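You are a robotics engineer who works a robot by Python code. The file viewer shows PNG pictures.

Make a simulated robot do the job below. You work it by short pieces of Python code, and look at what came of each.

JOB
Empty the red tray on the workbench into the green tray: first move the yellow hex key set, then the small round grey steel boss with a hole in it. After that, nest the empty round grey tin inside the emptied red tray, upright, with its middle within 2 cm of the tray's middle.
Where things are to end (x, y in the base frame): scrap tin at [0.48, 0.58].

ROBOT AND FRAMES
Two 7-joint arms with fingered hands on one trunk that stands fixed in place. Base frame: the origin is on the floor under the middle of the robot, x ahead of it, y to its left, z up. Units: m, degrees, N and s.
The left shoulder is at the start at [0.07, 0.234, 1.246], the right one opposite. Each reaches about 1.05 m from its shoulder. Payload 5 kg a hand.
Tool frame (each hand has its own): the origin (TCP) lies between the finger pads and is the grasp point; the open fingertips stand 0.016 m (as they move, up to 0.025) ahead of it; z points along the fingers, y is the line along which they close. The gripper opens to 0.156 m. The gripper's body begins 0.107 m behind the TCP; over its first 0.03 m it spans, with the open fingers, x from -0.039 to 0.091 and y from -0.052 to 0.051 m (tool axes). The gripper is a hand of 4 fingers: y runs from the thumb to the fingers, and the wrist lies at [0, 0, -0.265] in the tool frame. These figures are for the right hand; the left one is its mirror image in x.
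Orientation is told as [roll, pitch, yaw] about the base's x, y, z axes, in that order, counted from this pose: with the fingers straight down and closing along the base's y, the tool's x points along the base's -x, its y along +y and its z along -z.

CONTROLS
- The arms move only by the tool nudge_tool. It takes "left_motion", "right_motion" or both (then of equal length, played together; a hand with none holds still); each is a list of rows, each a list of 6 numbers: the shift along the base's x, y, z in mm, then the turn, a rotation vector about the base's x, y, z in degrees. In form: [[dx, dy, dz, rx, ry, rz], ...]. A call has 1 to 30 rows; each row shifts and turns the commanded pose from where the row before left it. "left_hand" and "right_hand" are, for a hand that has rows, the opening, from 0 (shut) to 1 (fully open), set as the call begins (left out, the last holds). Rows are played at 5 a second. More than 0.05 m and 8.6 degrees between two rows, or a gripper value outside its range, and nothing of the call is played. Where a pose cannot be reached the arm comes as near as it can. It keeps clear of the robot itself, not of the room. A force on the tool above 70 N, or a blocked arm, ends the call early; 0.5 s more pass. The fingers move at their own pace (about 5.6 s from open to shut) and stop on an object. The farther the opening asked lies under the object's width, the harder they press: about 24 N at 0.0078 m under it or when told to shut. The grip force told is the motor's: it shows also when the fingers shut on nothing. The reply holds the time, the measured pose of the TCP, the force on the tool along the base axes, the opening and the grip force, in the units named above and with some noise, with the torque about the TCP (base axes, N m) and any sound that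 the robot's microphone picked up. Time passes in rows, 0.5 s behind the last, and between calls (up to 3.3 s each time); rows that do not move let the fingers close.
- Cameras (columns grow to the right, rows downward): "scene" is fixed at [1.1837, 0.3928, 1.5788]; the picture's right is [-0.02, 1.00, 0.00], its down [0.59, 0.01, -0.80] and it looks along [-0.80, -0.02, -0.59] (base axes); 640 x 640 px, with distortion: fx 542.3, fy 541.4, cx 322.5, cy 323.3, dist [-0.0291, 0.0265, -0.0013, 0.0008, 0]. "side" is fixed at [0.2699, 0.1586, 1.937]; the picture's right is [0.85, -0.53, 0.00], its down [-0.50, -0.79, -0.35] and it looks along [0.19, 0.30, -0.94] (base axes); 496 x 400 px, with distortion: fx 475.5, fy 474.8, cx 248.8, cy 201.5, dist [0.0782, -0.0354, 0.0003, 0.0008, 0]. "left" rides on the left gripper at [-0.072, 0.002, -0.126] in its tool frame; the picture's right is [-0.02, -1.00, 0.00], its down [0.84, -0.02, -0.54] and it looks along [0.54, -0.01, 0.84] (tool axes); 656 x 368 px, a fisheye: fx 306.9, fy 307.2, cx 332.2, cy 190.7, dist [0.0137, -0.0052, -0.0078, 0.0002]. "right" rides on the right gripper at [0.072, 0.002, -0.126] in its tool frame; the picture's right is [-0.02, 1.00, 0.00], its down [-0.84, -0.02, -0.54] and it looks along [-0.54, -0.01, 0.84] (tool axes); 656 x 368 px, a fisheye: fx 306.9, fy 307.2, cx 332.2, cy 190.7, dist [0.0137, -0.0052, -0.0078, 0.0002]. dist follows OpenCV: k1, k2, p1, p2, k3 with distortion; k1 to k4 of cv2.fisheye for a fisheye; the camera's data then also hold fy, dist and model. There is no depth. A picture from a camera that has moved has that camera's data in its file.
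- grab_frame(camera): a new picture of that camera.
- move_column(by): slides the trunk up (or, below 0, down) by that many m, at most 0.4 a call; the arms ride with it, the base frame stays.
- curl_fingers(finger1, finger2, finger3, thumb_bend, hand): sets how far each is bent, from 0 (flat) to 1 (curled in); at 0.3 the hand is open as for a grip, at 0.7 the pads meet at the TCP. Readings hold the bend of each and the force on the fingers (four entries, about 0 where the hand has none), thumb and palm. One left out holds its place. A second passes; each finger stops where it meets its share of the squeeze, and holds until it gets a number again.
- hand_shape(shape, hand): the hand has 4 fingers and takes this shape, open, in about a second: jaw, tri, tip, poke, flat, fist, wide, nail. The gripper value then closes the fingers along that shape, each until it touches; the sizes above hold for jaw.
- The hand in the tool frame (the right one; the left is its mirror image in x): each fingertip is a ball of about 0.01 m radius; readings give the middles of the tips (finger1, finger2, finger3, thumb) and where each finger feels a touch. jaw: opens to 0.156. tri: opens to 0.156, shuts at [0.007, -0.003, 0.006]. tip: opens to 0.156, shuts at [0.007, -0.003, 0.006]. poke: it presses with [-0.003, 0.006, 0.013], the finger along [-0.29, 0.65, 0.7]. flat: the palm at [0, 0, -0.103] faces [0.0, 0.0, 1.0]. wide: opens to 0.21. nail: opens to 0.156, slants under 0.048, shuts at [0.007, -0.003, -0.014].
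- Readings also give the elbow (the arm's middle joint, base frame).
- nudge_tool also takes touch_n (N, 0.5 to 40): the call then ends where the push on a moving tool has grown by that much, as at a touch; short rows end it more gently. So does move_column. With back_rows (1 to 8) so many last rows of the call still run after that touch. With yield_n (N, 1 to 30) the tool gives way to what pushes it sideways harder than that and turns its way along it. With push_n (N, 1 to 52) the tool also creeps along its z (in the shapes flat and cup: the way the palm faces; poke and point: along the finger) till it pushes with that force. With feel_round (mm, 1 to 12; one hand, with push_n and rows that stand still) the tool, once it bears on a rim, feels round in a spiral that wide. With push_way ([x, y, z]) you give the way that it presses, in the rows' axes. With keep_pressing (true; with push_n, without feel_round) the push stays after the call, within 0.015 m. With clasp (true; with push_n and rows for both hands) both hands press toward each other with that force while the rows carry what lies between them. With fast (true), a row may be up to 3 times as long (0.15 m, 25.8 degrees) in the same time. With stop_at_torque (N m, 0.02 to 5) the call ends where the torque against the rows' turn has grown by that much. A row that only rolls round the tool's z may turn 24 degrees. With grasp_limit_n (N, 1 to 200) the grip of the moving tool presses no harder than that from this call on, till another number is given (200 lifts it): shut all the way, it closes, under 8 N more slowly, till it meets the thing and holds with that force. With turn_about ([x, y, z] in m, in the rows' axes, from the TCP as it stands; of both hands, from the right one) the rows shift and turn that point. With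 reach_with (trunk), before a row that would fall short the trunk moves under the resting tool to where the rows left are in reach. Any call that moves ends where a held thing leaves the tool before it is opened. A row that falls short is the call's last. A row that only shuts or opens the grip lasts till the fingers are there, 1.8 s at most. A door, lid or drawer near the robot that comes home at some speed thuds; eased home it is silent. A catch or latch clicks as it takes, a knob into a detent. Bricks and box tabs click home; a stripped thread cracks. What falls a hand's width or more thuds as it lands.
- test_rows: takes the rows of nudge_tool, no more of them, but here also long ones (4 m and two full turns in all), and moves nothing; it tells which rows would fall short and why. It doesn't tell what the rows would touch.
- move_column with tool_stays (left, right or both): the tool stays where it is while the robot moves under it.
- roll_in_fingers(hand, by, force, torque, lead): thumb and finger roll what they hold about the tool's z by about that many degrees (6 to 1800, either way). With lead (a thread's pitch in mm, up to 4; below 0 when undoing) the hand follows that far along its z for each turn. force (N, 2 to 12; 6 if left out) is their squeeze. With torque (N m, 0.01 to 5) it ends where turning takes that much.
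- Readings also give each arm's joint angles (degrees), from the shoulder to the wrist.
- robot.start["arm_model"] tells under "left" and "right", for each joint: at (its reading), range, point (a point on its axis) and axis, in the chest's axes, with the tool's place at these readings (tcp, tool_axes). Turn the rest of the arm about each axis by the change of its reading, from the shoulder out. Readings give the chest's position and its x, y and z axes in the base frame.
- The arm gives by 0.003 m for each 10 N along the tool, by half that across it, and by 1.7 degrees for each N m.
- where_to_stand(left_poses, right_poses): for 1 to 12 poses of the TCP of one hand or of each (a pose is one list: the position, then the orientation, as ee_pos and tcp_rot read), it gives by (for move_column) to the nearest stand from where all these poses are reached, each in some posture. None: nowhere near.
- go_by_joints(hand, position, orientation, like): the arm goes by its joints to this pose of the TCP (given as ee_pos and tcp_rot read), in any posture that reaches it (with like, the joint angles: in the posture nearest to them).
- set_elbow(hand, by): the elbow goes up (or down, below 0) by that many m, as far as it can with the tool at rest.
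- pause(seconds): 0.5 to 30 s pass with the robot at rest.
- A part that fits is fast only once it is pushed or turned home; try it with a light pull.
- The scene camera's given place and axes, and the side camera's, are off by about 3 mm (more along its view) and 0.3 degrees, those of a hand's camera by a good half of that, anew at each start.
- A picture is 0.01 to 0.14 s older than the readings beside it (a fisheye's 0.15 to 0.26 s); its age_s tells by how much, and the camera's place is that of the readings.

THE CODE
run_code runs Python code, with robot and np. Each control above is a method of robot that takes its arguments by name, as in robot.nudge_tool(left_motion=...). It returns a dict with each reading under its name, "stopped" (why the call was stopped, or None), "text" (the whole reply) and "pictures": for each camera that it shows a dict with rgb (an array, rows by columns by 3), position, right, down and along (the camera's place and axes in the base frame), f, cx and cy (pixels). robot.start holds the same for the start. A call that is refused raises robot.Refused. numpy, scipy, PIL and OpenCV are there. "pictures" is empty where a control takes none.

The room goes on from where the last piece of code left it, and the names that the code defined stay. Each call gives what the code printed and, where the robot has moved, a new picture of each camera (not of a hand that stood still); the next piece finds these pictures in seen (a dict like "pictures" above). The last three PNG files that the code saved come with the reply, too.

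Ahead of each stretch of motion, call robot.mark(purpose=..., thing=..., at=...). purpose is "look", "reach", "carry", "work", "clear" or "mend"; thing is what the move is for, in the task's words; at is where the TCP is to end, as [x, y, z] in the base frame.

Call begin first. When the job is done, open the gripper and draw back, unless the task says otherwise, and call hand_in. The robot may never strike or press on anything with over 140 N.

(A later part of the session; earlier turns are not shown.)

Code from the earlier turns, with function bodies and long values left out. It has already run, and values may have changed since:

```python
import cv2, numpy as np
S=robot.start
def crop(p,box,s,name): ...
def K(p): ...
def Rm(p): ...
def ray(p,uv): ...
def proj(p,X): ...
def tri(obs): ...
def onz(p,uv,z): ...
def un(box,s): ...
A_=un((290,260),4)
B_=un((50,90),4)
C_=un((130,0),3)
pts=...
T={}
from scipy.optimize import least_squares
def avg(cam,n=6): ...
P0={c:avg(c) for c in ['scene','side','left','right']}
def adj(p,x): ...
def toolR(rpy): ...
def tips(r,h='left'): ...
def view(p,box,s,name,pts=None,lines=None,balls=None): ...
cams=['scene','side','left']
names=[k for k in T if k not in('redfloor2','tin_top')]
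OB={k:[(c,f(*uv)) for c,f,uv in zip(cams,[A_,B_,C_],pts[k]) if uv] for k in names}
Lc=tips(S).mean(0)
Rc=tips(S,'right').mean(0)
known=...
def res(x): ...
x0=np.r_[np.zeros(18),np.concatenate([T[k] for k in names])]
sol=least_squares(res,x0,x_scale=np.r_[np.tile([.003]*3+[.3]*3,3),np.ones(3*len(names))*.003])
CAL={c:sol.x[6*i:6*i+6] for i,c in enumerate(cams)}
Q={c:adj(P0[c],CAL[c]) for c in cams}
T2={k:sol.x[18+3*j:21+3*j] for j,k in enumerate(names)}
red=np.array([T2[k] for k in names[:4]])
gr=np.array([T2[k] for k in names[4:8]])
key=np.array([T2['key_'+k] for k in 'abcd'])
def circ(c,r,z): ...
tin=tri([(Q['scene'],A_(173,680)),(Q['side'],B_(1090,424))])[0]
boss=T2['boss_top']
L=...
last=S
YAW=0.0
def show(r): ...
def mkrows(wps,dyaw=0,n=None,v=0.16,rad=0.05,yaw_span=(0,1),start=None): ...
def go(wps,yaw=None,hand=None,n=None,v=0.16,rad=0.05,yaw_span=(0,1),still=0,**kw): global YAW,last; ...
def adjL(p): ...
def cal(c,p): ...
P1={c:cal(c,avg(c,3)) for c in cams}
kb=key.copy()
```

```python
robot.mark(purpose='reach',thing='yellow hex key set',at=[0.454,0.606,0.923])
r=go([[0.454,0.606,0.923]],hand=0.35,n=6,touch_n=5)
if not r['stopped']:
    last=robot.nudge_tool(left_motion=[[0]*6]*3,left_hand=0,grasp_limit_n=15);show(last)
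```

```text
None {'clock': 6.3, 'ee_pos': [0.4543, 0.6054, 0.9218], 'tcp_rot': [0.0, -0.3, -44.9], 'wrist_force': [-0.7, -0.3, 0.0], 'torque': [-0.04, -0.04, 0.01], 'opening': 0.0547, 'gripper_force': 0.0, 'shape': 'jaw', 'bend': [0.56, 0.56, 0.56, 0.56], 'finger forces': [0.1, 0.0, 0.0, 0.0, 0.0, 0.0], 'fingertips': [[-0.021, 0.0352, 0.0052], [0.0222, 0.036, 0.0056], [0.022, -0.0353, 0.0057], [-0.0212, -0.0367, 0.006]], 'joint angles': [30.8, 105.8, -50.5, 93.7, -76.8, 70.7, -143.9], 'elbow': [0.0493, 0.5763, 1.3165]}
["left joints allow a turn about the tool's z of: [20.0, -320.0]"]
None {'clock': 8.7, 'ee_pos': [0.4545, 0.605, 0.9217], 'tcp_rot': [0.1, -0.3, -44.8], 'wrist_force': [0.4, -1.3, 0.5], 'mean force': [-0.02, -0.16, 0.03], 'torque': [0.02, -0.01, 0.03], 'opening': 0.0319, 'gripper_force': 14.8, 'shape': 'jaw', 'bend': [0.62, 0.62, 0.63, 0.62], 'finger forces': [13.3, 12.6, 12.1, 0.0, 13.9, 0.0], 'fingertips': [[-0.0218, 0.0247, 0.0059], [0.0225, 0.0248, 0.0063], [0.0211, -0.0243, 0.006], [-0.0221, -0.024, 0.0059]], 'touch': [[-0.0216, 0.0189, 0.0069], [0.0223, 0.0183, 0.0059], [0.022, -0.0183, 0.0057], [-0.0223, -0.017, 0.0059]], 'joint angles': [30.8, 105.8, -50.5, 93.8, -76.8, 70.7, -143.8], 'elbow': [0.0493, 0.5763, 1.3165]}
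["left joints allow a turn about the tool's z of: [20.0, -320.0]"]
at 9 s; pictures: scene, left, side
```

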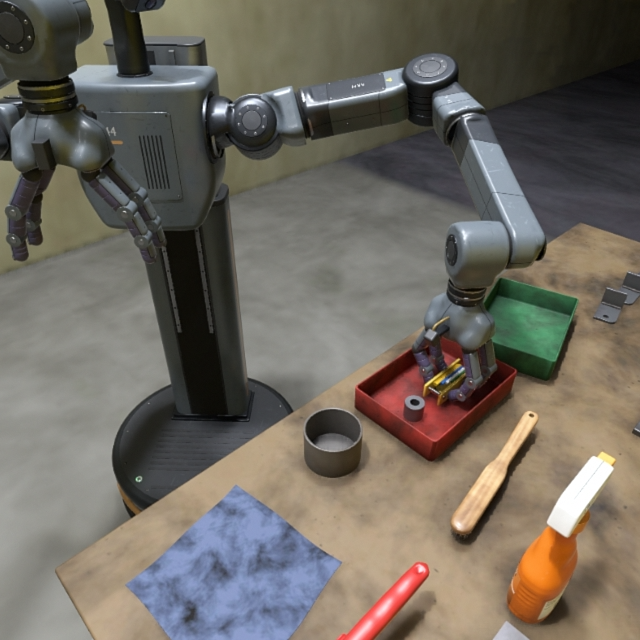

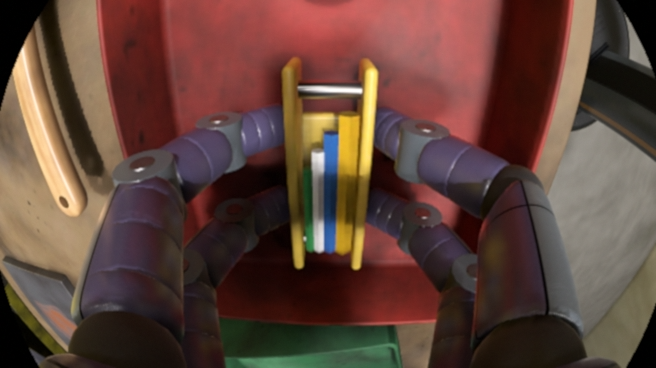

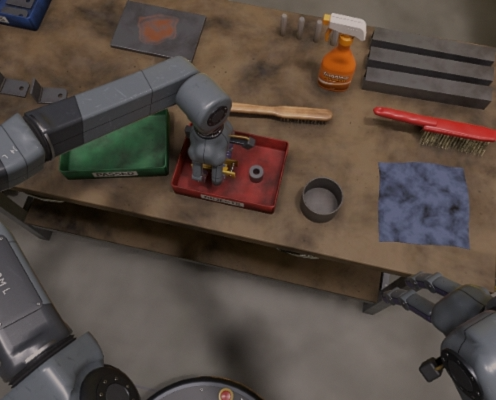

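```python
p=np.array(last['left_ee_pos']);kp=np.array([0.254,0.798])
w=[[p[0],p[1],1.005],[*kp,1.005],[*kp,0.935]]
t=robot.test_rows(left_motion=mkrows(w,16,rad=0.045,yaw_span=(0.15,0.8)))['text'];print(t)
if t.startswith('every row'):
    robot.mark(purpose='carry',thing='yellow hex key set',at=[0.254,0.798,0.922])
    go(w,yaw=-29,rad=0.045,yaw_span=(0.15,0.8))
```

```text
every row is in reach
left fingertips at the last pose, as now bent (base frame): [[0.286, 0.81, 0.93], [0.247, 0.831, 0.93], [0.224, 0.788, 0.93], [0.262, 0.767, 0.93]]
None {'clock': 12.4, 'ee_pos': [0.2554, 0.7986, 0.9367], 'tcp_rot': [0.1, 0.3, -29.0], 'wrist_force': [0.1, -0.6, -2.1], 'torque': [-0.02, -0.01, 0.02], 'opening': 0.0319, 'gripper_force': 15.6, 'shape': 'jaw', 'bend': [0.62, 0.62, 0.63, 0.62], 'finger forces': [13.2, 12.4, 12.0, 0.0, 13.7, 0.0], 'fingertips': [[-0.0218, 0.0247, 0.0059], [0.0225, 0.0248, 0.0063], [0.0211, -0.0243, 0.006], [-0.0221, -0.024, 0.0059]], 'touch': [[-0.0224, 0.0195, 0.0057], [0.0217, 0.0182, 0.0056], [0.0224, -0.0178, 0.0059], [-0.0216, -0.0173, 0.0065]], 'joint angles': [44.4, 123.5, -81.5, 82.6, -60.1, 64.4, -164.8], 'elbow': [-0.0432, 0.543, 1.3643]}
["left joints allow a turn about the tool's z of: [10.0, -360.0]"]
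at 12 s; pictures: scene, left, side
```

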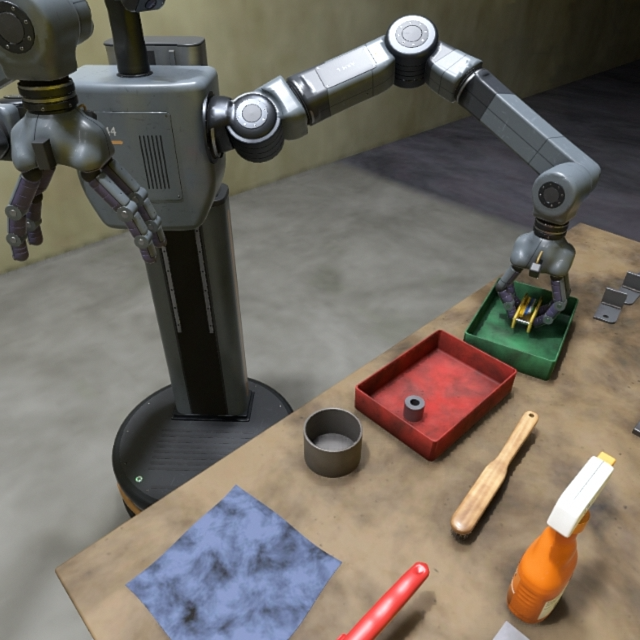

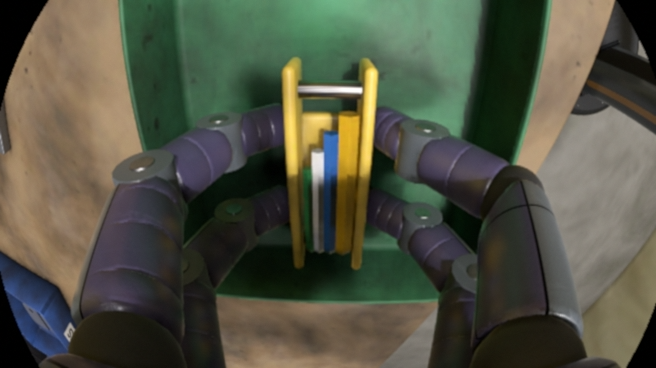

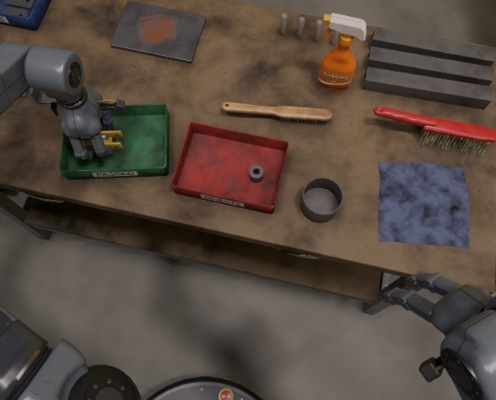

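```python
last=robot.nudge_tool(left_motion=[[0,0,-4,0,0,0]]*2+[[0,0,-3,0,0,0]]+[[0,0,-1.5,0,0,0]]*6,touch_n=3);show(last)
```

```text
stopped in row 8 (left hand): the force on the tool changed by as much as was asked; the commanded pose now lies on the row's line, as far along as the tool got {'clock': 14.5, 'ee_pos': [0.2544, 0.7997, 0.9225], 'tcp_rot': [0.1, 0.2, -29.0], 'wrist_force': [0.0, 0.2, -2.2], 'torque': [-0.04, -0.04, -0.02], 'opening': 0.032, 'gripper_force': 14.7, 'shape': 'jaw', 'bend': [0.62, 0.62, 0.63, 0.62], 'finger forces': [14.0, 12.6, 12.2, 0.1, 14.4, 0.1], 'fingertips': [[-0.0218, 0.0247, 0.0059], [0.0225, 0.0248, 0.0063], [0.0224, -0.0237, 0.005], [-0.0221, -0.024, 0.0059]], 'touch': [[-0.0221, 0.0191, 0.006], [0.0216, 0.0189, 0.0061], [0.0225, -0.0174, 0.0057], [-0.0222, -0.0174, 0.006]], 'joint angles': [44.5, 122.4, -82.8, 82.1, -60.0, 63.0, -165.0], 'elbow': [-0.0429, 0.5462, 1.3627]}
["left joints allow a turn about the tool's z of: [10.0, -360.0]", "stopped in row 8 (left hand): the force on the tool changed by as much as was asked; the commanded pose now lies on the row's line, as far along as the tool got"]
at 14 s; pictures: scene, left, side
```

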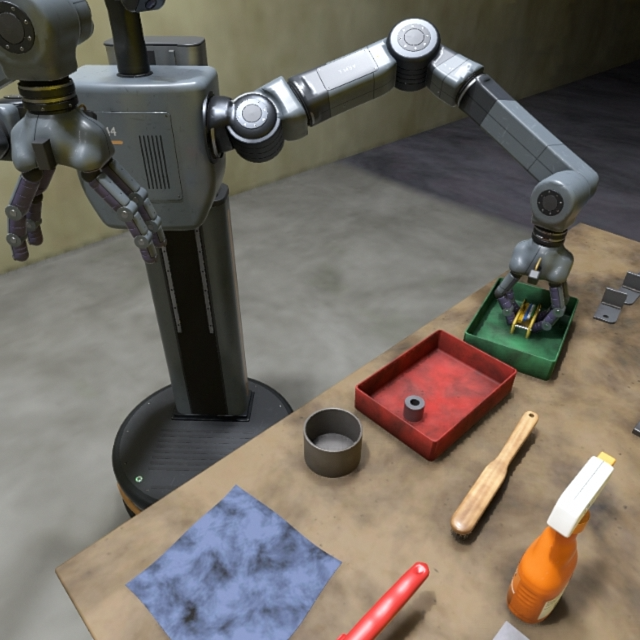

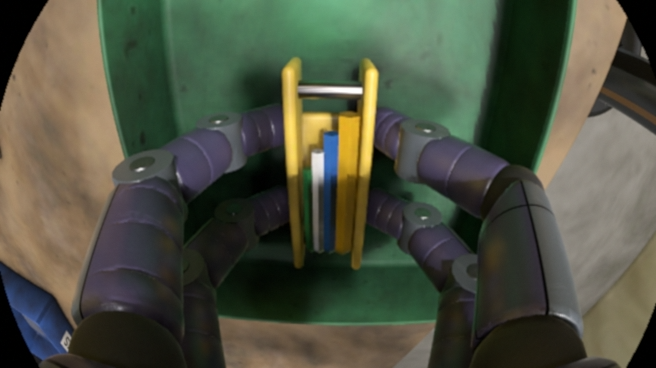

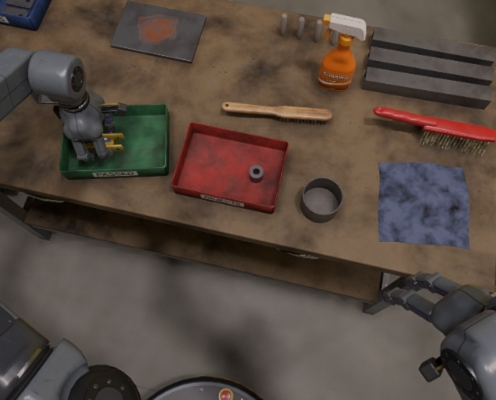

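```python
p=np.array(last['left_ee_pos'])
robot.mark(purpose='clear',thing='yellow hex key set',at=[float(p[0]),float(p[1]),1.0])
last=robot.nudge_tool(left_motion=[[0]*6],left_hand=0.33);show(last)
go([[p[0],p[1],1.0]],n=5)
robot.mark(purpose='reach',thing='small round grey steel boss',at=[0.522,0.542,0.924])
last=robot.hand_shape(shape='tri',hand='left');show(last)
go([[0.522,0.542,1.02],[0.522,0.542,0.985]],yaw=-45,hand=0.37,n=16,yaw_span=(0.15,0.9));
```

```text
None {'clock': 15.7, 'ee_pos': [0.2545, 0.7997, 0.9228], 'tcp_rot': [0.1, 0.3, -29.0], 'wrist_force': [-0.1, 0.0, -0.1], 'mean force': [0.04, 0.07, -0.13], 'torque': [-0.01, 0.02, -0.02], 'opening': 0.051, 'gripper_force': 0.0, 'shape': 'jaw', 'bend': [0.57, 0.57, 0.57, 0.57], 'finger forces': [0.0, 0.0, 0.1, 0.0, 0.0, 0.0], 'fingertips': [[-0.0219, 0.0351, 0.0064], [0.0214, 0.035, 0.0063], [0.0216, -0.0352, 0.0067], [-0.0219, -0.0349, 0.0063]], 'joint angles': [44.4, 122.4, -82.8, 82.1, -60.0, 63.0, -164.9], 'elbow': [-0.0394, 0.547, 1.365]}
["left joints allow a turn about the tool's z of: [10.0, -360.0]"]
None {'clock': 17.2, 'ee_pos': [0.2554, 0.7976, 1.0001], 'tcp_rot': [-0.1, -0.2, -28.9], 'wrist_force': [0.4, 0.1, -0.3], 'torque': [0.01, 0.0, 0.01], 'opening': 0.0514, 'gripper_force': 0.0, 'shape': 'jaw', 'bend': [0.57, 0.57, 0.57, 0.57], 'finger forces': [0.0, 0.0, 0.0, 0.0, 0.1, 0.0], 'fingertips': [[-0.0219, 0.0351, 0.0064], [0.0214, 0.035, 0.0063], [0.0216, -0.0352, 0.0067], [-0.0219, -0.0349, 0.0063]], 'joint angles': [43.6, 127.3, -75.5, 82.8, -59.2, 70.9, -165.1], 'elbow': [-0.0514, 0.5306, 1.3875]}
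["left joints allow a turn about the tool's z of: [10.0, -360.0]"]
None {'clock': 18.1, 'ee_pos': [0.2554, 0.7976, 1.0002], 'tcp_rot': [-0.1, -0.1, -28.9], 'wrist_force': [-0.6, -0.6, 0.6], 'torque': [0.0, -0.01, -0.02], 'opening': 0.1469, 'gripper_force': 0.1, 'shape': 'tri', 'bend': [0.3, 0.3, 0.3, 0.32], 'finger forces': [0.0, 0.0, 0.1, 0.0, 0.1, 0.1], 'fingertips': [[-0.0216, 0.0867, 0.0068], [0.0217, 0.0863, 0.0069], [0.0216, -0.0869, 0.0065], [-0.022, -0.0861, 0.0069]], 'joint angles': [43.6, 127.3, -75.5, 82.8, -59.2, 70.9, -165.1], 'elbow': [-0.0514, 0.5306, 1.3875]}
[]
None {'clock': 21.8, 'ee_pos': [0.5202, 0.5427, 0.9827], 'tcp_rot': [0.1, 0.1, -44.8], 'wrist_force': [0.9, -0.1, 0.2], 'torque': [0.0, 0.0, 0.01], 'opening': 0.0579, 'gripper_force': 0.0, 'shape': 'tri', 'bend': [0.55, 0.56, 0.55, 0.55], 'finger forces': [0.0, 0.1, 0.0, 0.0, 0.0, 0.0], 'fingertips': [[-0.022, 0.038, 0.0057], [0.0222, 0.0377, 0.006], [0.022, -0.0384, 0.0069], [-0.0222, -0.038, 0.0053]], 'joint angles': [22.3, 91.9, -23.3, 92.0, -88.4, 88.9, -133.6], 'elbow': [0.0965, 0.5874, 1.2557]}
["left joints allow a turn about the tool's z of: [30.0, -300.0]"]
at 22 s; pictures: scene, left, side
```

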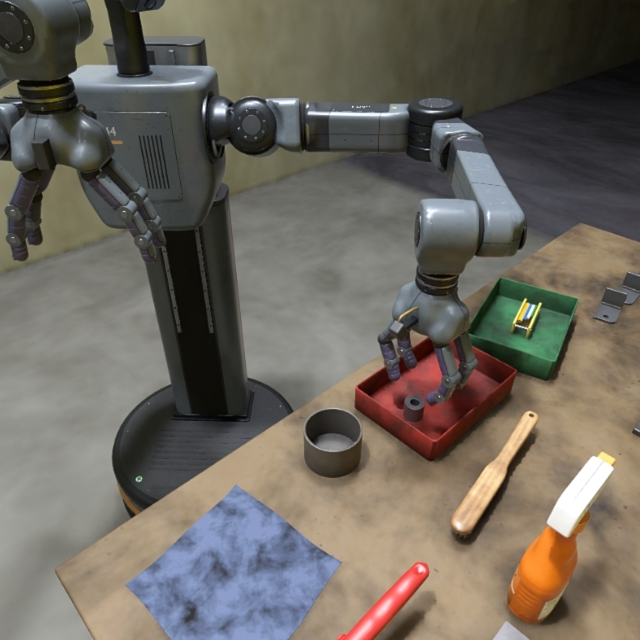

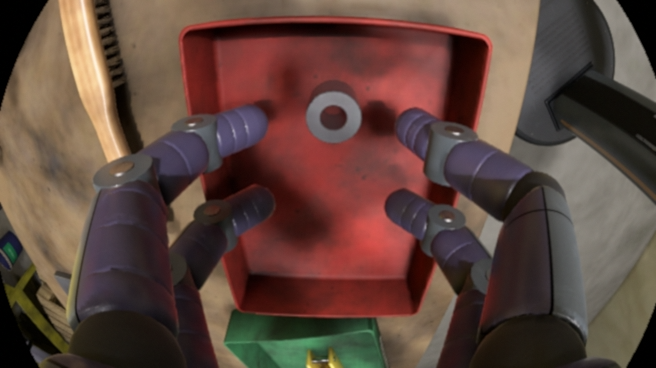

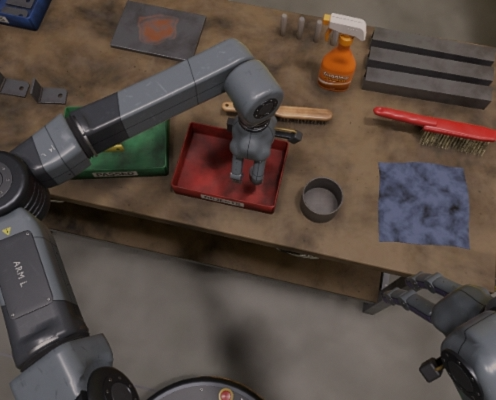

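```python
P2={c:cal(c,avg(c,3)) for c in cams}
im=P2['left']['rgb'];sub=im[80:155,295:375]
m=((sub[...,0]-sub[...,2])<18)&(sub[...,2]>70)
m=m.astype(np.uint8);cs,_=cv2.findContours(m,cv2.RETR_EXTERNAL,cv2.CHAIN_APPROX_NONE);c=max(cs,key=len)[:,0]+[295,80]
for z in (0.931,0.934):
    X=np.array([onz(P2['left'],u,z) for u in c])
    f=least_squares(lambda q:np.linalg.norm(X[:,:2]-q[:2],axis=1)-q[2],[.52,.53,.017]);print(z,f.x)
bc=f.x
print(tri([(P2['left'],proj(P2['left'],[*bc[:2],.934])[0]),(Q['scene'],A_(499,567)),(Q['side'],B_(825,324)),(Q['left'],C_(649,121))]))
view(P2['left'],(150,0,520,330),3,'a.png',lines=[circ(bc,.017,.934),circ(bc,.017,.904)],pts=red,balls=tips(last));
```

```text
0.931 [0.52521379 0.53489828 0.01652156]
0.934 [0.52598807 0.53419063 0.01624448]
(array([0.5267237 , 0.53514723, 0.9345392 ]), [array([-2. ,  0.5]), array([ 0.2, -0.2]), array([0.3, 0.4]), array([0.3, 0.4])])
at 22 s; pictures: a.png
```

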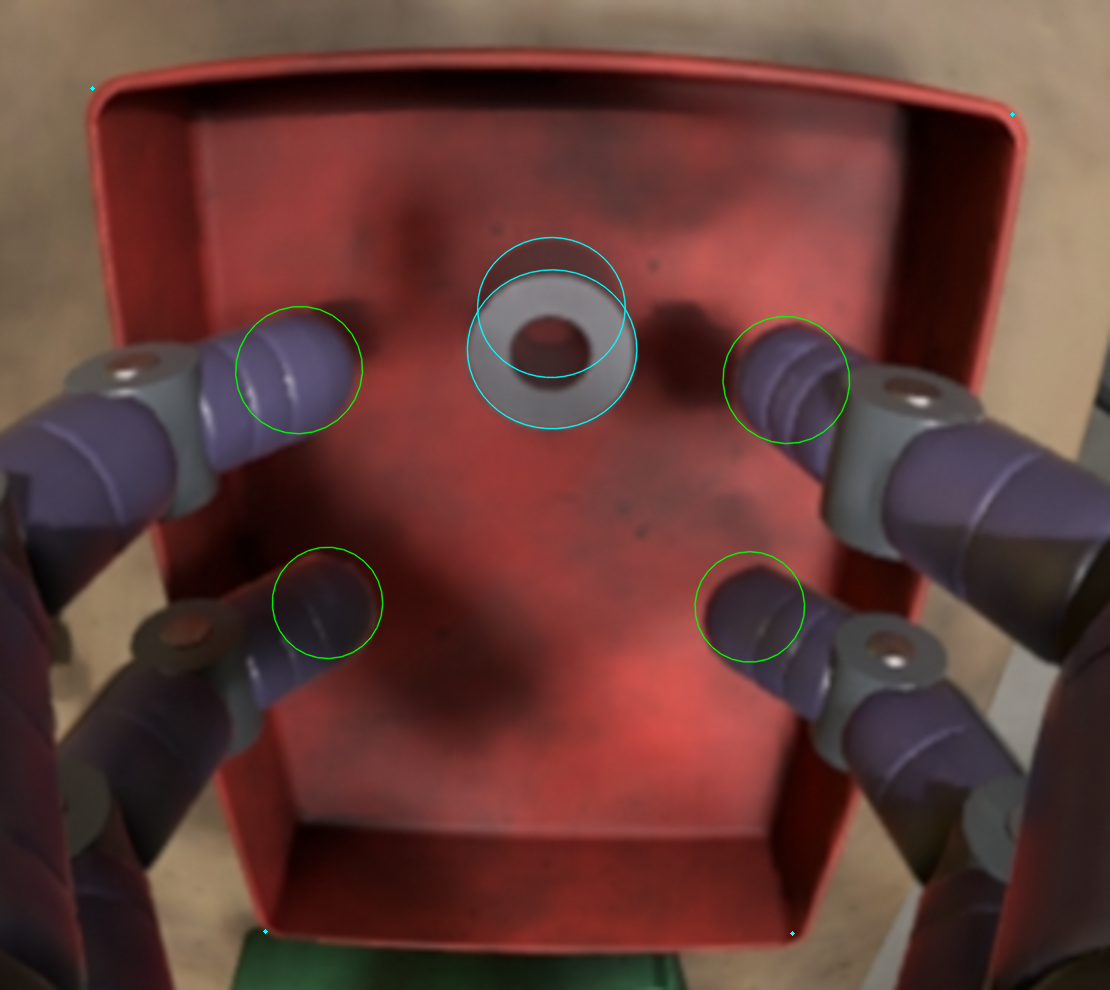

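```python
robot.mark(purpose='reach',thing='small round grey steel boss',at=[0.526,0.5345,0.924])
r=go([[0.5255,0.5345,0.955],[0.5255,0.5345,0.924]],hand=0.34,n=7,rad=0.02,touch_n=5)
if not r['stopped'] and np.linalg.norm(np.array(r['left_ee_pos'][:2])-[0.526,0.5345])<0.0025:
    last=robot.nudge_tool(left_motion=[[0]*6]*3,left_hand=0,grasp_limit_n=10);show(last)
```

```text
None {'clock': 24.9, 'ee_pos': [0.5261, 0.5334, 0.9262], 'tcp_rot': [0.1, 0.0, -44.8], 'wrist_force': [0.3, 1.2, -0.1], 'torque': [-0.03, -0.01, -0.01], 'opening': 0.0516, 'gripper_force': 0.0, 'shape': 'tri', 'bend': [0.56, 0.56, 0.57, 0.57], 'finger forces': [0.0, 0.0, 0.1, 0.0, 0.1, 0.0], 'fingertips': [[-0.022, 0.0362, 0.0071], [0.0223, 0.0363, 0.0071], [0.0218, -0.0358, 0.0063], [-0.0228, -0.0366, 0.008]], 'joint angles': [20.0, 87.8, -25.4, 91.2, -92.3, 84.7, -132.7], 'elbow': [0.108, 0.5828, 1.2308]}
["left joints allow a turn about the tool's z of: [40.0, -300.0]"]
None {'clock': 27.8, 'ee_pos': [0.5263, 0.5337, 0.9257], 'tcp_rot': [0.1, 0.1, -44.8], 'wrist_force': [-0.8, -0.1, -0.5], 'mean force': [-0.13, 0.04, 0.0], 'torque': [0.01, 0.01, 0.01], 'opening': 0.0001, 'gripper_force': 6.8, 'shape': 'tri', 'bend': [0.71, 0.7, 0.71, 0.7], 'finger forces': [6.8, 7.5, 7.5, 0.0, 7.3, 0.0], 'fingertips': [[-0.0219, 0.0069, 0.0055], [0.022, 0.0091, 0.0053], [0.0221, -0.0082, 0.0043], [-0.0232, -0.003, 0.0048]], 'touch': [[-0.0146, 0.0049, 0.0051], [0.0159, 0.0062, 0.0049], [0.0162, -0.0055, 0.004], [-0.0159, -0.0013, 0.0051]], 'joint angles': [20.0, 87.8, -25.4, 91.2, -92.3, 84.6, -132.7], 'elbow': [0.108, 0.5828, 1.2308]}
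["left joints allow a turn about the tool's z of: [40.0, -300.0]"]
at 28 s; pictures: scene, left, side
```

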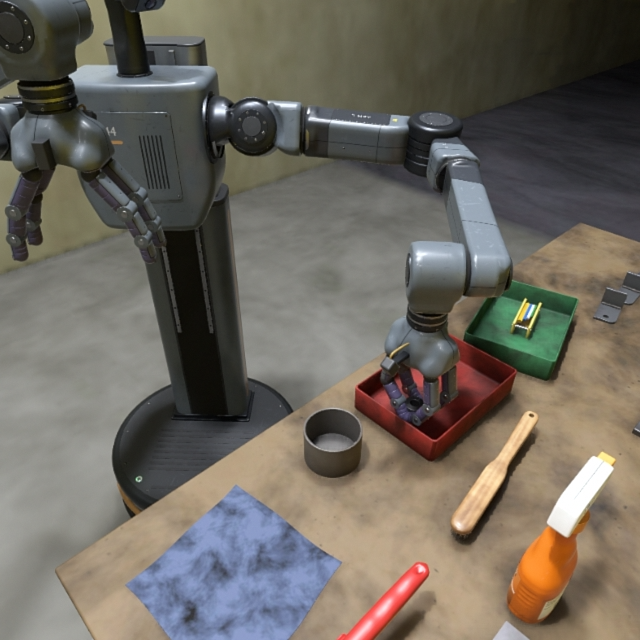

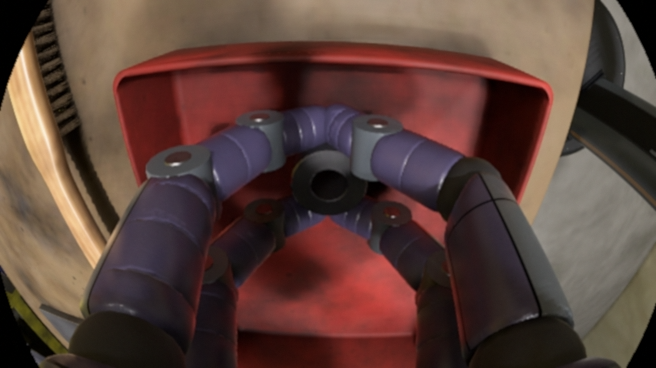

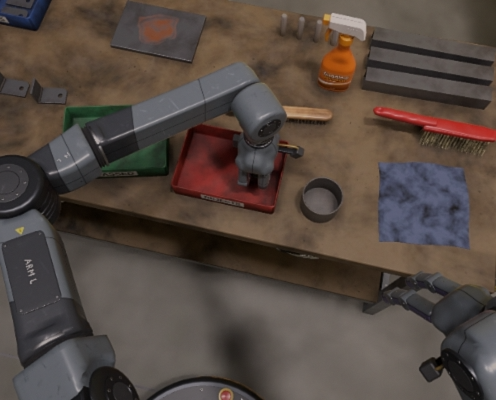

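```python
p=np.array(last['left_ee_pos']);zb=p[2]
robot.mark(purpose='carry',thing='small round grey steel boss',at=[0.339,0.750,0.926])
go([[p[0],p[1],0.95]],n=4);
```

```text
None {'clock': 28.9, 'ee_pos': [0.5259, 0.5366, 0.9503], 'tcp_rot': [0.1, 0.1, -44.8], 'wrist_force': [-1.4, 0.6, -0.9], 'torque': [-0.01, -0.01, 0.05], 'opening': 0.0001, 'gripper_force': 10.4, 'shape': 'tri', 'bend': [0.71, 0.71, 0.71, 0.7], 'finger forces': [9.0, 9.6, 10.6, 0.1, 8.9, 0.0], 'fingertips': [[-0.0214, 0.0061, 0.0057], [0.0223, 0.0089, 0.0038], [0.0221, -0.0082, 0.0043], [-0.0233, -0.0022, 0.0051]], 'touch': [[-0.016, 0.0045, 0.0051], [0.0158, 0.0063, 0.0038], [0.017, -0.0037, 0.0035], [-0.0158, -0.0005, 0.0049]], 'joint angles': [21.2, 88.8, -24.2, 91.5, -91.3, 87.0, -132.8], 'elbow': [0.1039, 0.5899, 1.2362]}
["left joints allow a turn about the tool's z of: [40.0, -300.0]"]
at 29 s; pictures: scene, left, side
```

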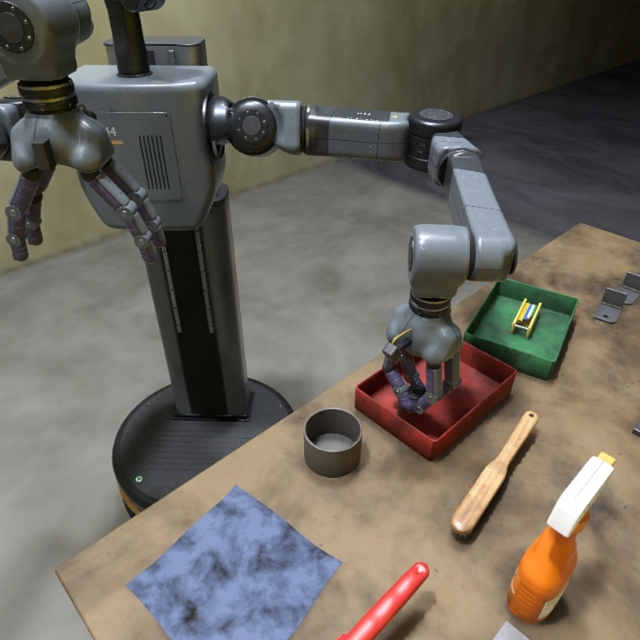

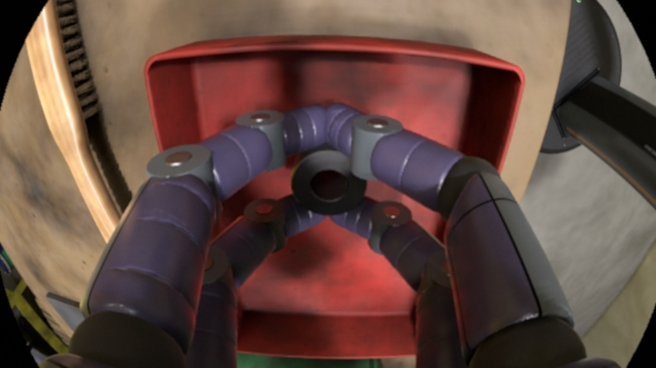

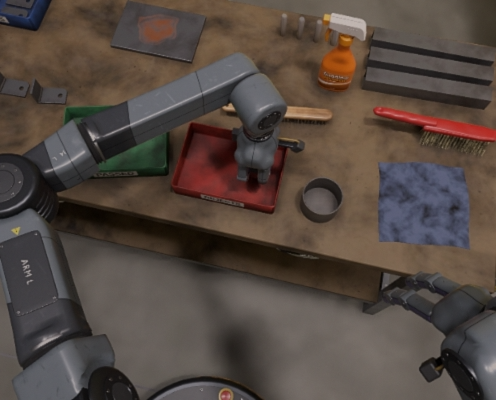

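```python
p=np.array(last['left_ee_pos']);bp=np.array([0.342,0.748])
r=go([[p[0],p[1],1.005],[*bp,1.005],[*bp,0.938]],yaw=-29,rad=0.04,yaw_span=(0.1,0.75),v=0.14)
if not r['stopped']:
    last=robot.nudge_tool(left_motion=[[0,0,-4,0,0,0]]+[[0,0,-3,0,0,0]]+[[0,0,-1.5,0,0,0]]*8,touch_n=2.5);show(last)
```

```text
None {'clock': 32.7, 'ee_pos': [0.3422, 0.7452, 0.9367], 'tcp_rot': [0.1, 0.1, -29.2], 'wrist_force': [-0.5, 1.1, -0.1], 'torque': [-0.04, 0.0, 0.02], 'opening': 0.0001, 'gripper_force': 10.7, 'shape': 'tri', 'bend': [0.71, 0.71, 0.71, 0.7], 'finger forces': [0.0, 8.8, 11.1, 0.1, 0.0, 0.0], 'fingertips': [[-0.0214, 0.0061, 0.0057], [0.0223, 0.0089, 0.0038], [0.0221, -0.0082, 0.0043], [-0.0233, -0.0022, 0.0051]], 'touch': [None, [0.0169, 0.0055, 0.0043], [0.0174, -0.0053, 0.0043], None], 'joint angles': [36.3, 118.2, -69.0, 85.4, -62.8, 65.1, -153.3], 'elbow': [-0.003, 0.5547, 1.3628]}
["left joints allow a turn about the tool's z of: [20.0, -360.0]"]
stopped in row 8 (left hand): the force on the tool changed by as much as was asked; the commanded pose now lies on the row's line, as far along as the tool got {'clock': 34.8, 'ee_pos': [0.3421, 0.7458, 0.9248], 'tcp_rot': [0.1, 0.1, -29.1], 'wrist_force': [0.3, 0.4, 0.6], 'torque': [0.0, -0.04, 0.01], 'opening': 0.0001, 'gripper_force': 9.8, 'shape': 'tri', 'bend': [0.71, 0.71, 0.71, 0.7], 'finger forces': [0.0, 9.0, 11.0, 0.0, 0.0, 0.0], 'fingertips': [[-0.0214, 0.0061, 0.0057], [0.0223, 0.0089, 0.0038], [0.0221, -0.0082, 0.0043], [-0.0233, -0.0022, 0.0051]], 'touch': [None, [0.0163, 0.0054, 0.004], [0.0175, -0.0037, 0.0049], None], 'joint angles': [36.1, 117.3, -69.9, 85.0, -62.9, 64.0, -153.4], 'elbow': [-0.0002, 0.5602, 1.3622]}
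["left joints allow a turn about the tool's z of: [20.0, -360.0]", "stopped in row 8 (left hand): the force on the tool changed by as much as was asked; the commanded pose now lies on the row's line, as far along as the tool got"]
at 35 s; pictures: scene, left, side
```

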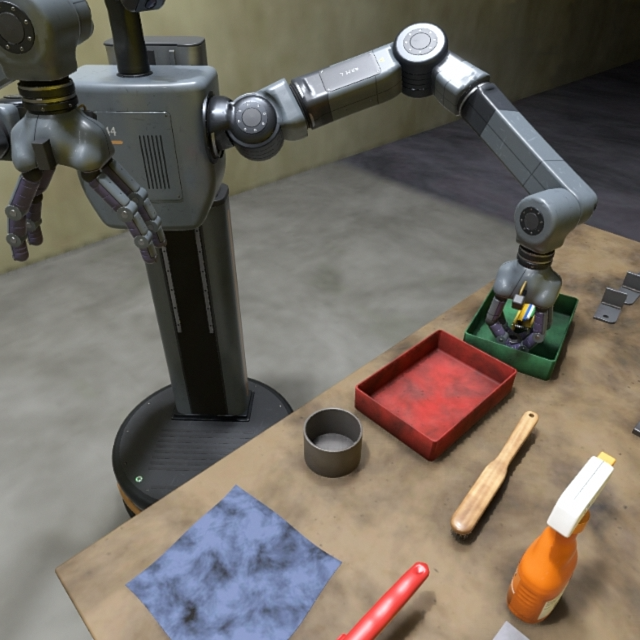

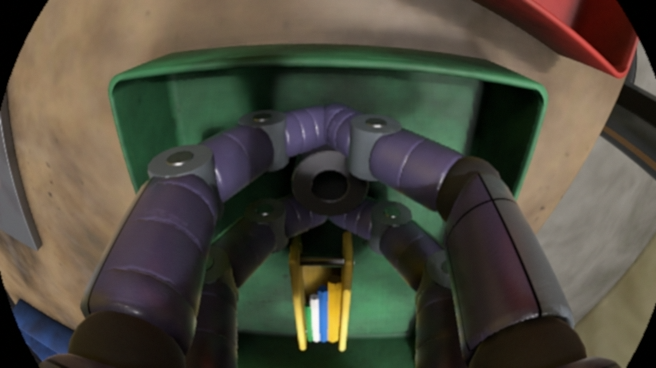

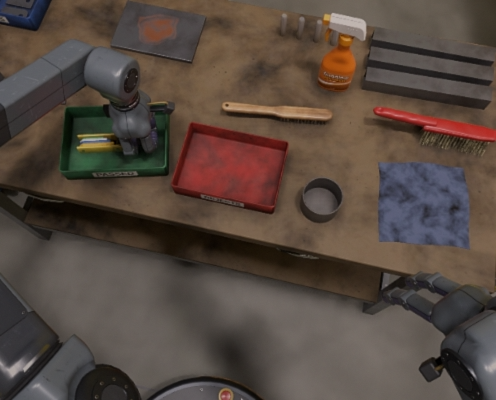

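```python
p=np.array(last['left_ee_pos'])
robot.mark(purpose='clear',thing='small round grey steel boss',at=[float(p[0]),float(p[1]),0.985])
last=robot.nudge_tool(left_motion=[[0]*6],left_hand=0.27);show(last)
if last['left_opening']>0.035:
    go([[p[0],p[1],0.985]],n=4)
    robot.mark(purpose='reach',thing='empty round grey tin',at=[0.6125,0.398,0.942])
    go([[0.40,0.675,1.03],[0.6125,0.398,1.04],[0.6125,0.398,1.005]],yaw=45,hand=0.74,n=17,yaw_span=(0.03,0.92),rad=0.06)
```

```text
None {'clock': 35.9, 'ee_pos': [0.3403, 0.746, 0.9235], 'tcp_rot': [0.1, 0.1, -29.1], 'wrist_force': [0.5, 0.5, -0.6], 'mean force': [0.24, 0.12, -0.18], 'torque': [-0.01, 0.02, -0.01], 'opening': 0.0434, 'gripper_force': 0.0, 'shape': 'tri', 'bend': [0.59, 0.59, 0.59, 0.59], 'finger forces': [0.0, 0.1, 0.0, 0.1, 0.1, 0.1], 'fingertips': [[-0.0218, 0.0314, 0.0062], [0.022, 0.0315, 0.0058], [0.0217, -0.0308, 0.0062], [-0.0222, -0.0305, 0.0061]], 'joint angles': [36.0, 117.3, -69.9, 85.1, -62.9, 63.9, -153.3], 'elbow': [-0.0002, 0.5602, 1.3622]}
["left joints allow a turn about the tool's z of: [20.0, -360.0]"]
None {'clock': 37.1, 'ee_pos': [0.345, 0.7452, 0.9858], 'tcp_rot': [0.2, 0.1, -29.1], 'wrist_force': [0.0, 0.2, 0.1], 'torque': [0.0, 0.0, 0.02], 'opening': 0.0431, 'gripper_force': 0.1, 'shape': 'tri', 'bend': [0.59, 0.59, 0.59, 0.59], 'finger forces': [0.1, 0.0, 0.0, 0.0, 0.0, 0.1], 'fingertips': [[-0.0218, 0.0314, 0.0062], [0.022, 0.0315, 0.0058], [0.0217, -0.0308, 0.0062], [-0.0222, -0.0305, 0.0061]], 'joint angles': [36.4, 120.9, -64.7, 85.6, -62.2, 70.0, -153.3], 'elbow': [-0.0128, 0.5523, 1.3806]}
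["left joints allow a turn about the tool's z of: [20.0, -360.0]"]
None {'clock': 41.0, 'ee_pos': [0.61, 0.3976, 1.005], 'tcp_rot': [-0.1, 0.2, 44.9], 'wrist_force': [0.1, -0.3, 0.1], 'torque': [-0.01, 0.01, -0.02], 'opening': 0.1117, 'gripper_force': 0.1, 'shape': 'tri', 'bend': [0.4, 0.4, 0.41, 0.42], 'finger forces': [0.0, 0.0, 0.1, 0.0, 0.0, 0.0], 'fingertips': [[-0.0216, 0.0663, 0.0068], [0.0219, 0.0669, 0.0075], [0.0216, -0.0674, 0.0058], [-0.0214, -0.0665, 0.0069]], 'joint angles': [-34.5, 129.1, 14.2, 89.4, -55.2, 67.3, -36.0], 'elbow': [0.2247, 0.4993, 1.4143]}
["left joints allow a turn about the tool's z of: [140.0, -220.0]"]
at 41 s; pictures: scene, left, side
```

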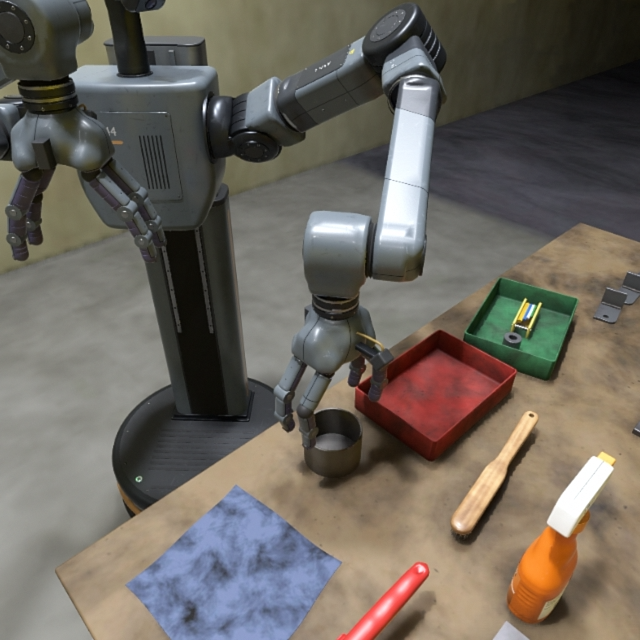

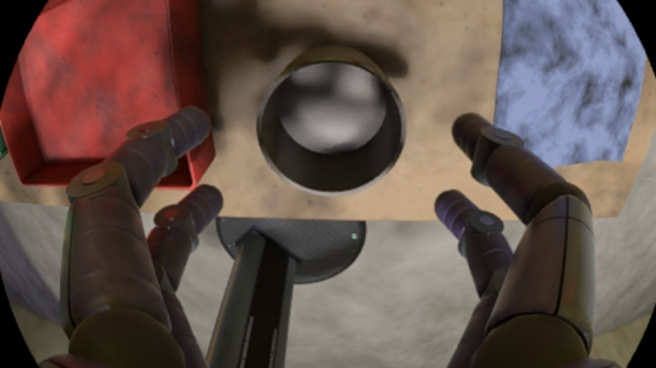

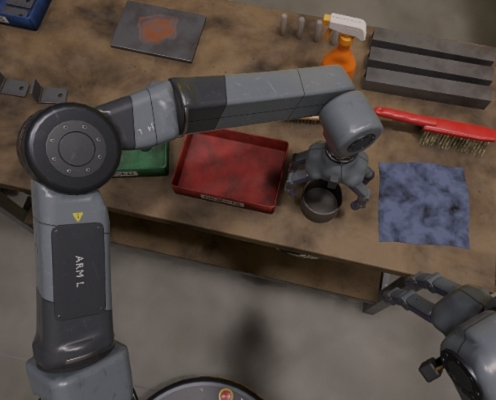

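```python
P3={c:cal(c,avg(c,3)) for c in cams}
tc=np.array([0.6125,0.398])
view(P3['left'],(140,0,520,260),3,'a.png',lines=[circ(tc,.045,.958),circ(tc,.045,.900)],pts=red,balls=tips(last));
```

```text
at 41 s; pictures: a.png
```

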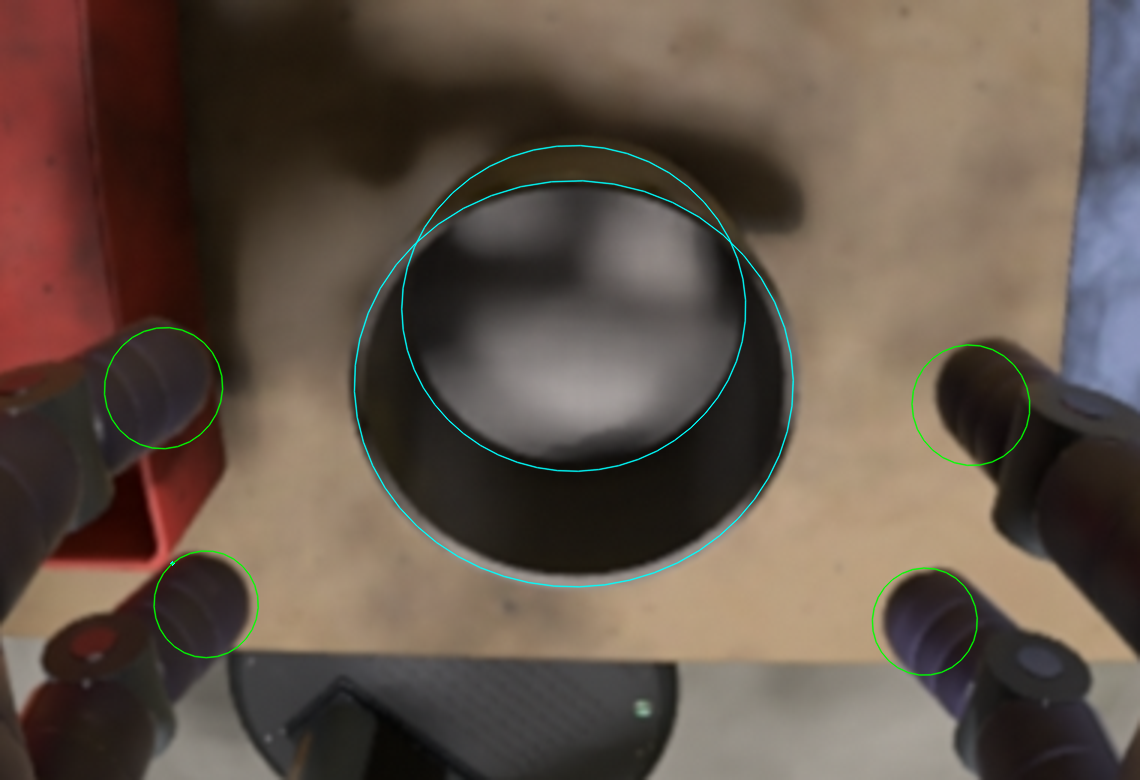

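```python
robot.mark(purpose='reach',thing='empty round grey tin',at=[0.6128,0.3983,0.943])
r=go([[0.6128,0.3983,0.943]],n=6,touch_n=4)
if not r['stopped'] and np.linalg.norm(np.array(r['left_ee_pos'][:2])-tc)<0.004:
    last=robot.nudge_tool(left_motion=[[0]*6]*3,left_hand=0,grasp_limit_n=10);show(last)
```

```text
None {'clock': 43.9, 'ee_pos': [0.6138, 0.399, 0.9441], 'tcp_rot': [0.0, 0.2, 44.9], 'wrist_force': [-0.3, 0.5, 0.1], 'torque': [0.0, 0.01, 0.01], 'opening': 0.1117, 'gripper_force': 0.0, 'shape': 'tri', 'bend': [0.4, 0.4, 0.41, 0.42], 'finger forces': [0.0, 0.0, 0.0, 0.0, 0.0, 0.0], 'fingertips': [[-0.0216, 0.0663, 0.0068], [0.0219, 0.0669, 0.0075], [0.0216, -0.0674, 0.0058], [-0.0214, -0.0665, 0.0069]], 'joint angles': [-41.4, 129.6, 14.3, 88.4, -55.7, 61.0, -36.2], 'elbow': [0.2446, 0.4977, 1.4008]}
["left joints allow a turn about the tool's z of: [140.0, -220.0]"]
None {'clock': 46.6, 'ee_pos': [0.6136, 0.399, 0.9444], 'tcp_rot': [-0.1, 0.2, 44.9], 'wrist_force': [0.0, 0.0, 1.1], 'mean force': [-0.13, -0.15, -0.03], 'torque': [-0.04, -0.01, -0.03], 'opening': 0.0721, 'gripper_force': 10.2, 'shape': 'tri', 'bend': [0.52, 0.51, 0.51, 0.52], 'finger forces': [8.8, 7.7, 8.4, 0.1, 7.9, 0.0], 'fingertips': [[-0.0223, 0.0454, 0.0059], [0.0218, 0.0473, 0.0062], [0.0226, -0.0467, 0.0061], [-0.0231, -0.045, 0.0062]], 'touch': [[-0.0192, 0.039, 0.0063], [0.0195, 0.0409, 0.0054], [0.0188, -0.0397, 0.0061], [-0.0187, -0.0391, 0.0068]], 'joint angles': [-41.3, 129.5, 14.3, 88.5, -55.7, 61.0, -36.2], 'elbow': [0.2458, 0.5023, 1.3999]}
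["left joints allow a turn about the tool's z of: [140.0, -220.0]"]
at 47 s; pictures: scene, left, side
```

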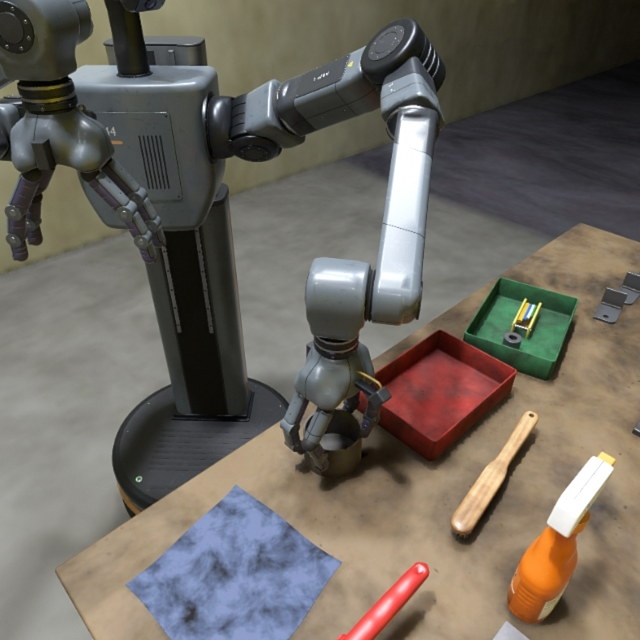

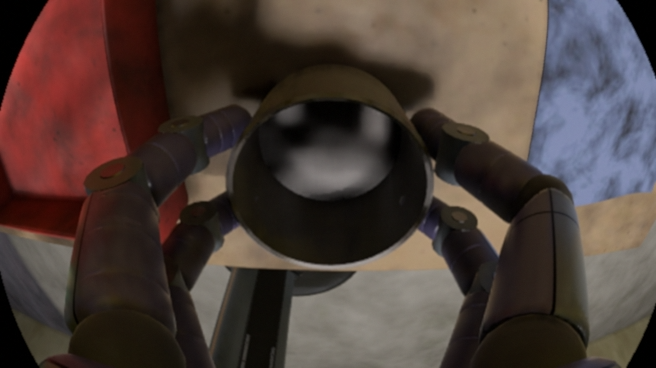

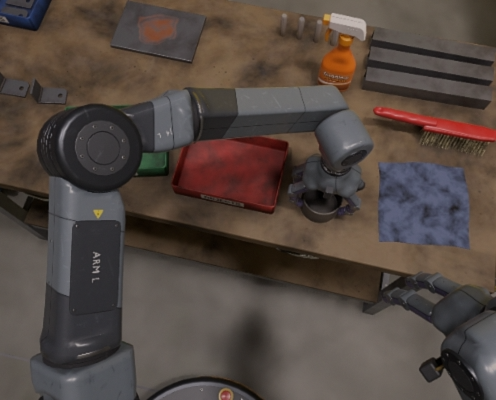

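```python
p=np.array(last['left_ee_pos']);tp=np.array([0.483,0.5775])
robot.mark(purpose='carry',thing='empty round grey tin',at=[0.483,0.5775,0.948])
r=go([[p[0],p[1],1.03],[*tp,1.03],[*tp,0.961]],rad=0.04,v=0.14)
if not r['stopped']:
    last=robot.nudge_tool(left_motion=[[0,0,-4,0,0,0]]+[[0,0,-3,0,0,0]]+[[0,0,-1.5,0,0,0]]*9,touch_n=2.5);show(last)
```

```text
None {'clock': 50.3, 'ee_pos': [0.4833, 0.5784, 0.9597], 'tcp_rot': [0.0, 0.2, 44.9], 'wrist_force': [-0.2, -0.9, -1.3], 'torque': [0.01, 0.01, 0.03], 'opening': 0.0719, 'gripper_force': 9.7, 'shape': 'tri', 'bend': [0.52, 0.51, 0.51, 0.52], 'finger forces': [8.7, 7.6, 8.4, 0.0, 7.7, 0.1], 'fingertips': [[-0.0223, 0.0454, 0.0059], [0.0218, 0.0473, 0.0062], [0.021, -0.0466, 0.0069], [-0.0231, -0.045, 0.0062]], 'touch': [[-0.0187, 0.0386, 0.0059], [0.0186, 0.0411, 0.0056], [0.0182, -0.0402, 0.0059], [-0.0183, -0.0391, 0.006]], 'joint angles': [10.2, 110.3, -30.0, 94.0, -70.2, 70.6, -51.6], 'elbow': [0.0804, 0.5697, 1.3574]}
["left joints allow a turn about the tool's z of: [120.0, -250.0]"]
stopped in row 8 (left hand): the force on the tool changed by as much as was asked; the commanded pose now lies on the row's line, as far along as the tool got {'clock': 52.4, 'ee_pos': [0.4834, 0.5765, 0.9483], 'tcp_rot': [-0.1, 0.2, 44.9], 'wrist_force': [-0.6, -0.6, 0.8], 'torque': [-0.05, 0.01, -0.02], 'opening': 0.0719, 'gripper_force': 9.8, 'shape': 'tri', 'bend': [0.52, 0.51, 0.51, 0.52], 'finger forces': [8.9, 8.0, 8.8, 0.1, 7.9, 0.0], 'fingertips': [[-0.0223, 0.0454, 0.0059], [0.0218, 0.0473, 0.0062], [0.0218, -0.0459, 0.0063], [-0.0231, -0.045, 0.0062]], 'touch': [[-0.0186, 0.0382, 0.0061], [0.0189, 0.0413, 0.0057], [0.0189, -0.0401, 0.0065], [-0.0195, -0.0395, 0.006]], 'joint angles': [9.4, 109.2, -30.1, 93.8, -71.0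, 69.7, -51.3], 'elbow': [0.0851, 0.5696, 1.3496]}
["left joints allow a turn about the tool's z of: [120.0, -250.0]", "stopped in row 8 (left hand): the force on the tool changed by as much as was asked; the commanded pose now lies on the row's line, as far along as the tool got"]
at 52 s; pictures: scene, left, side
```

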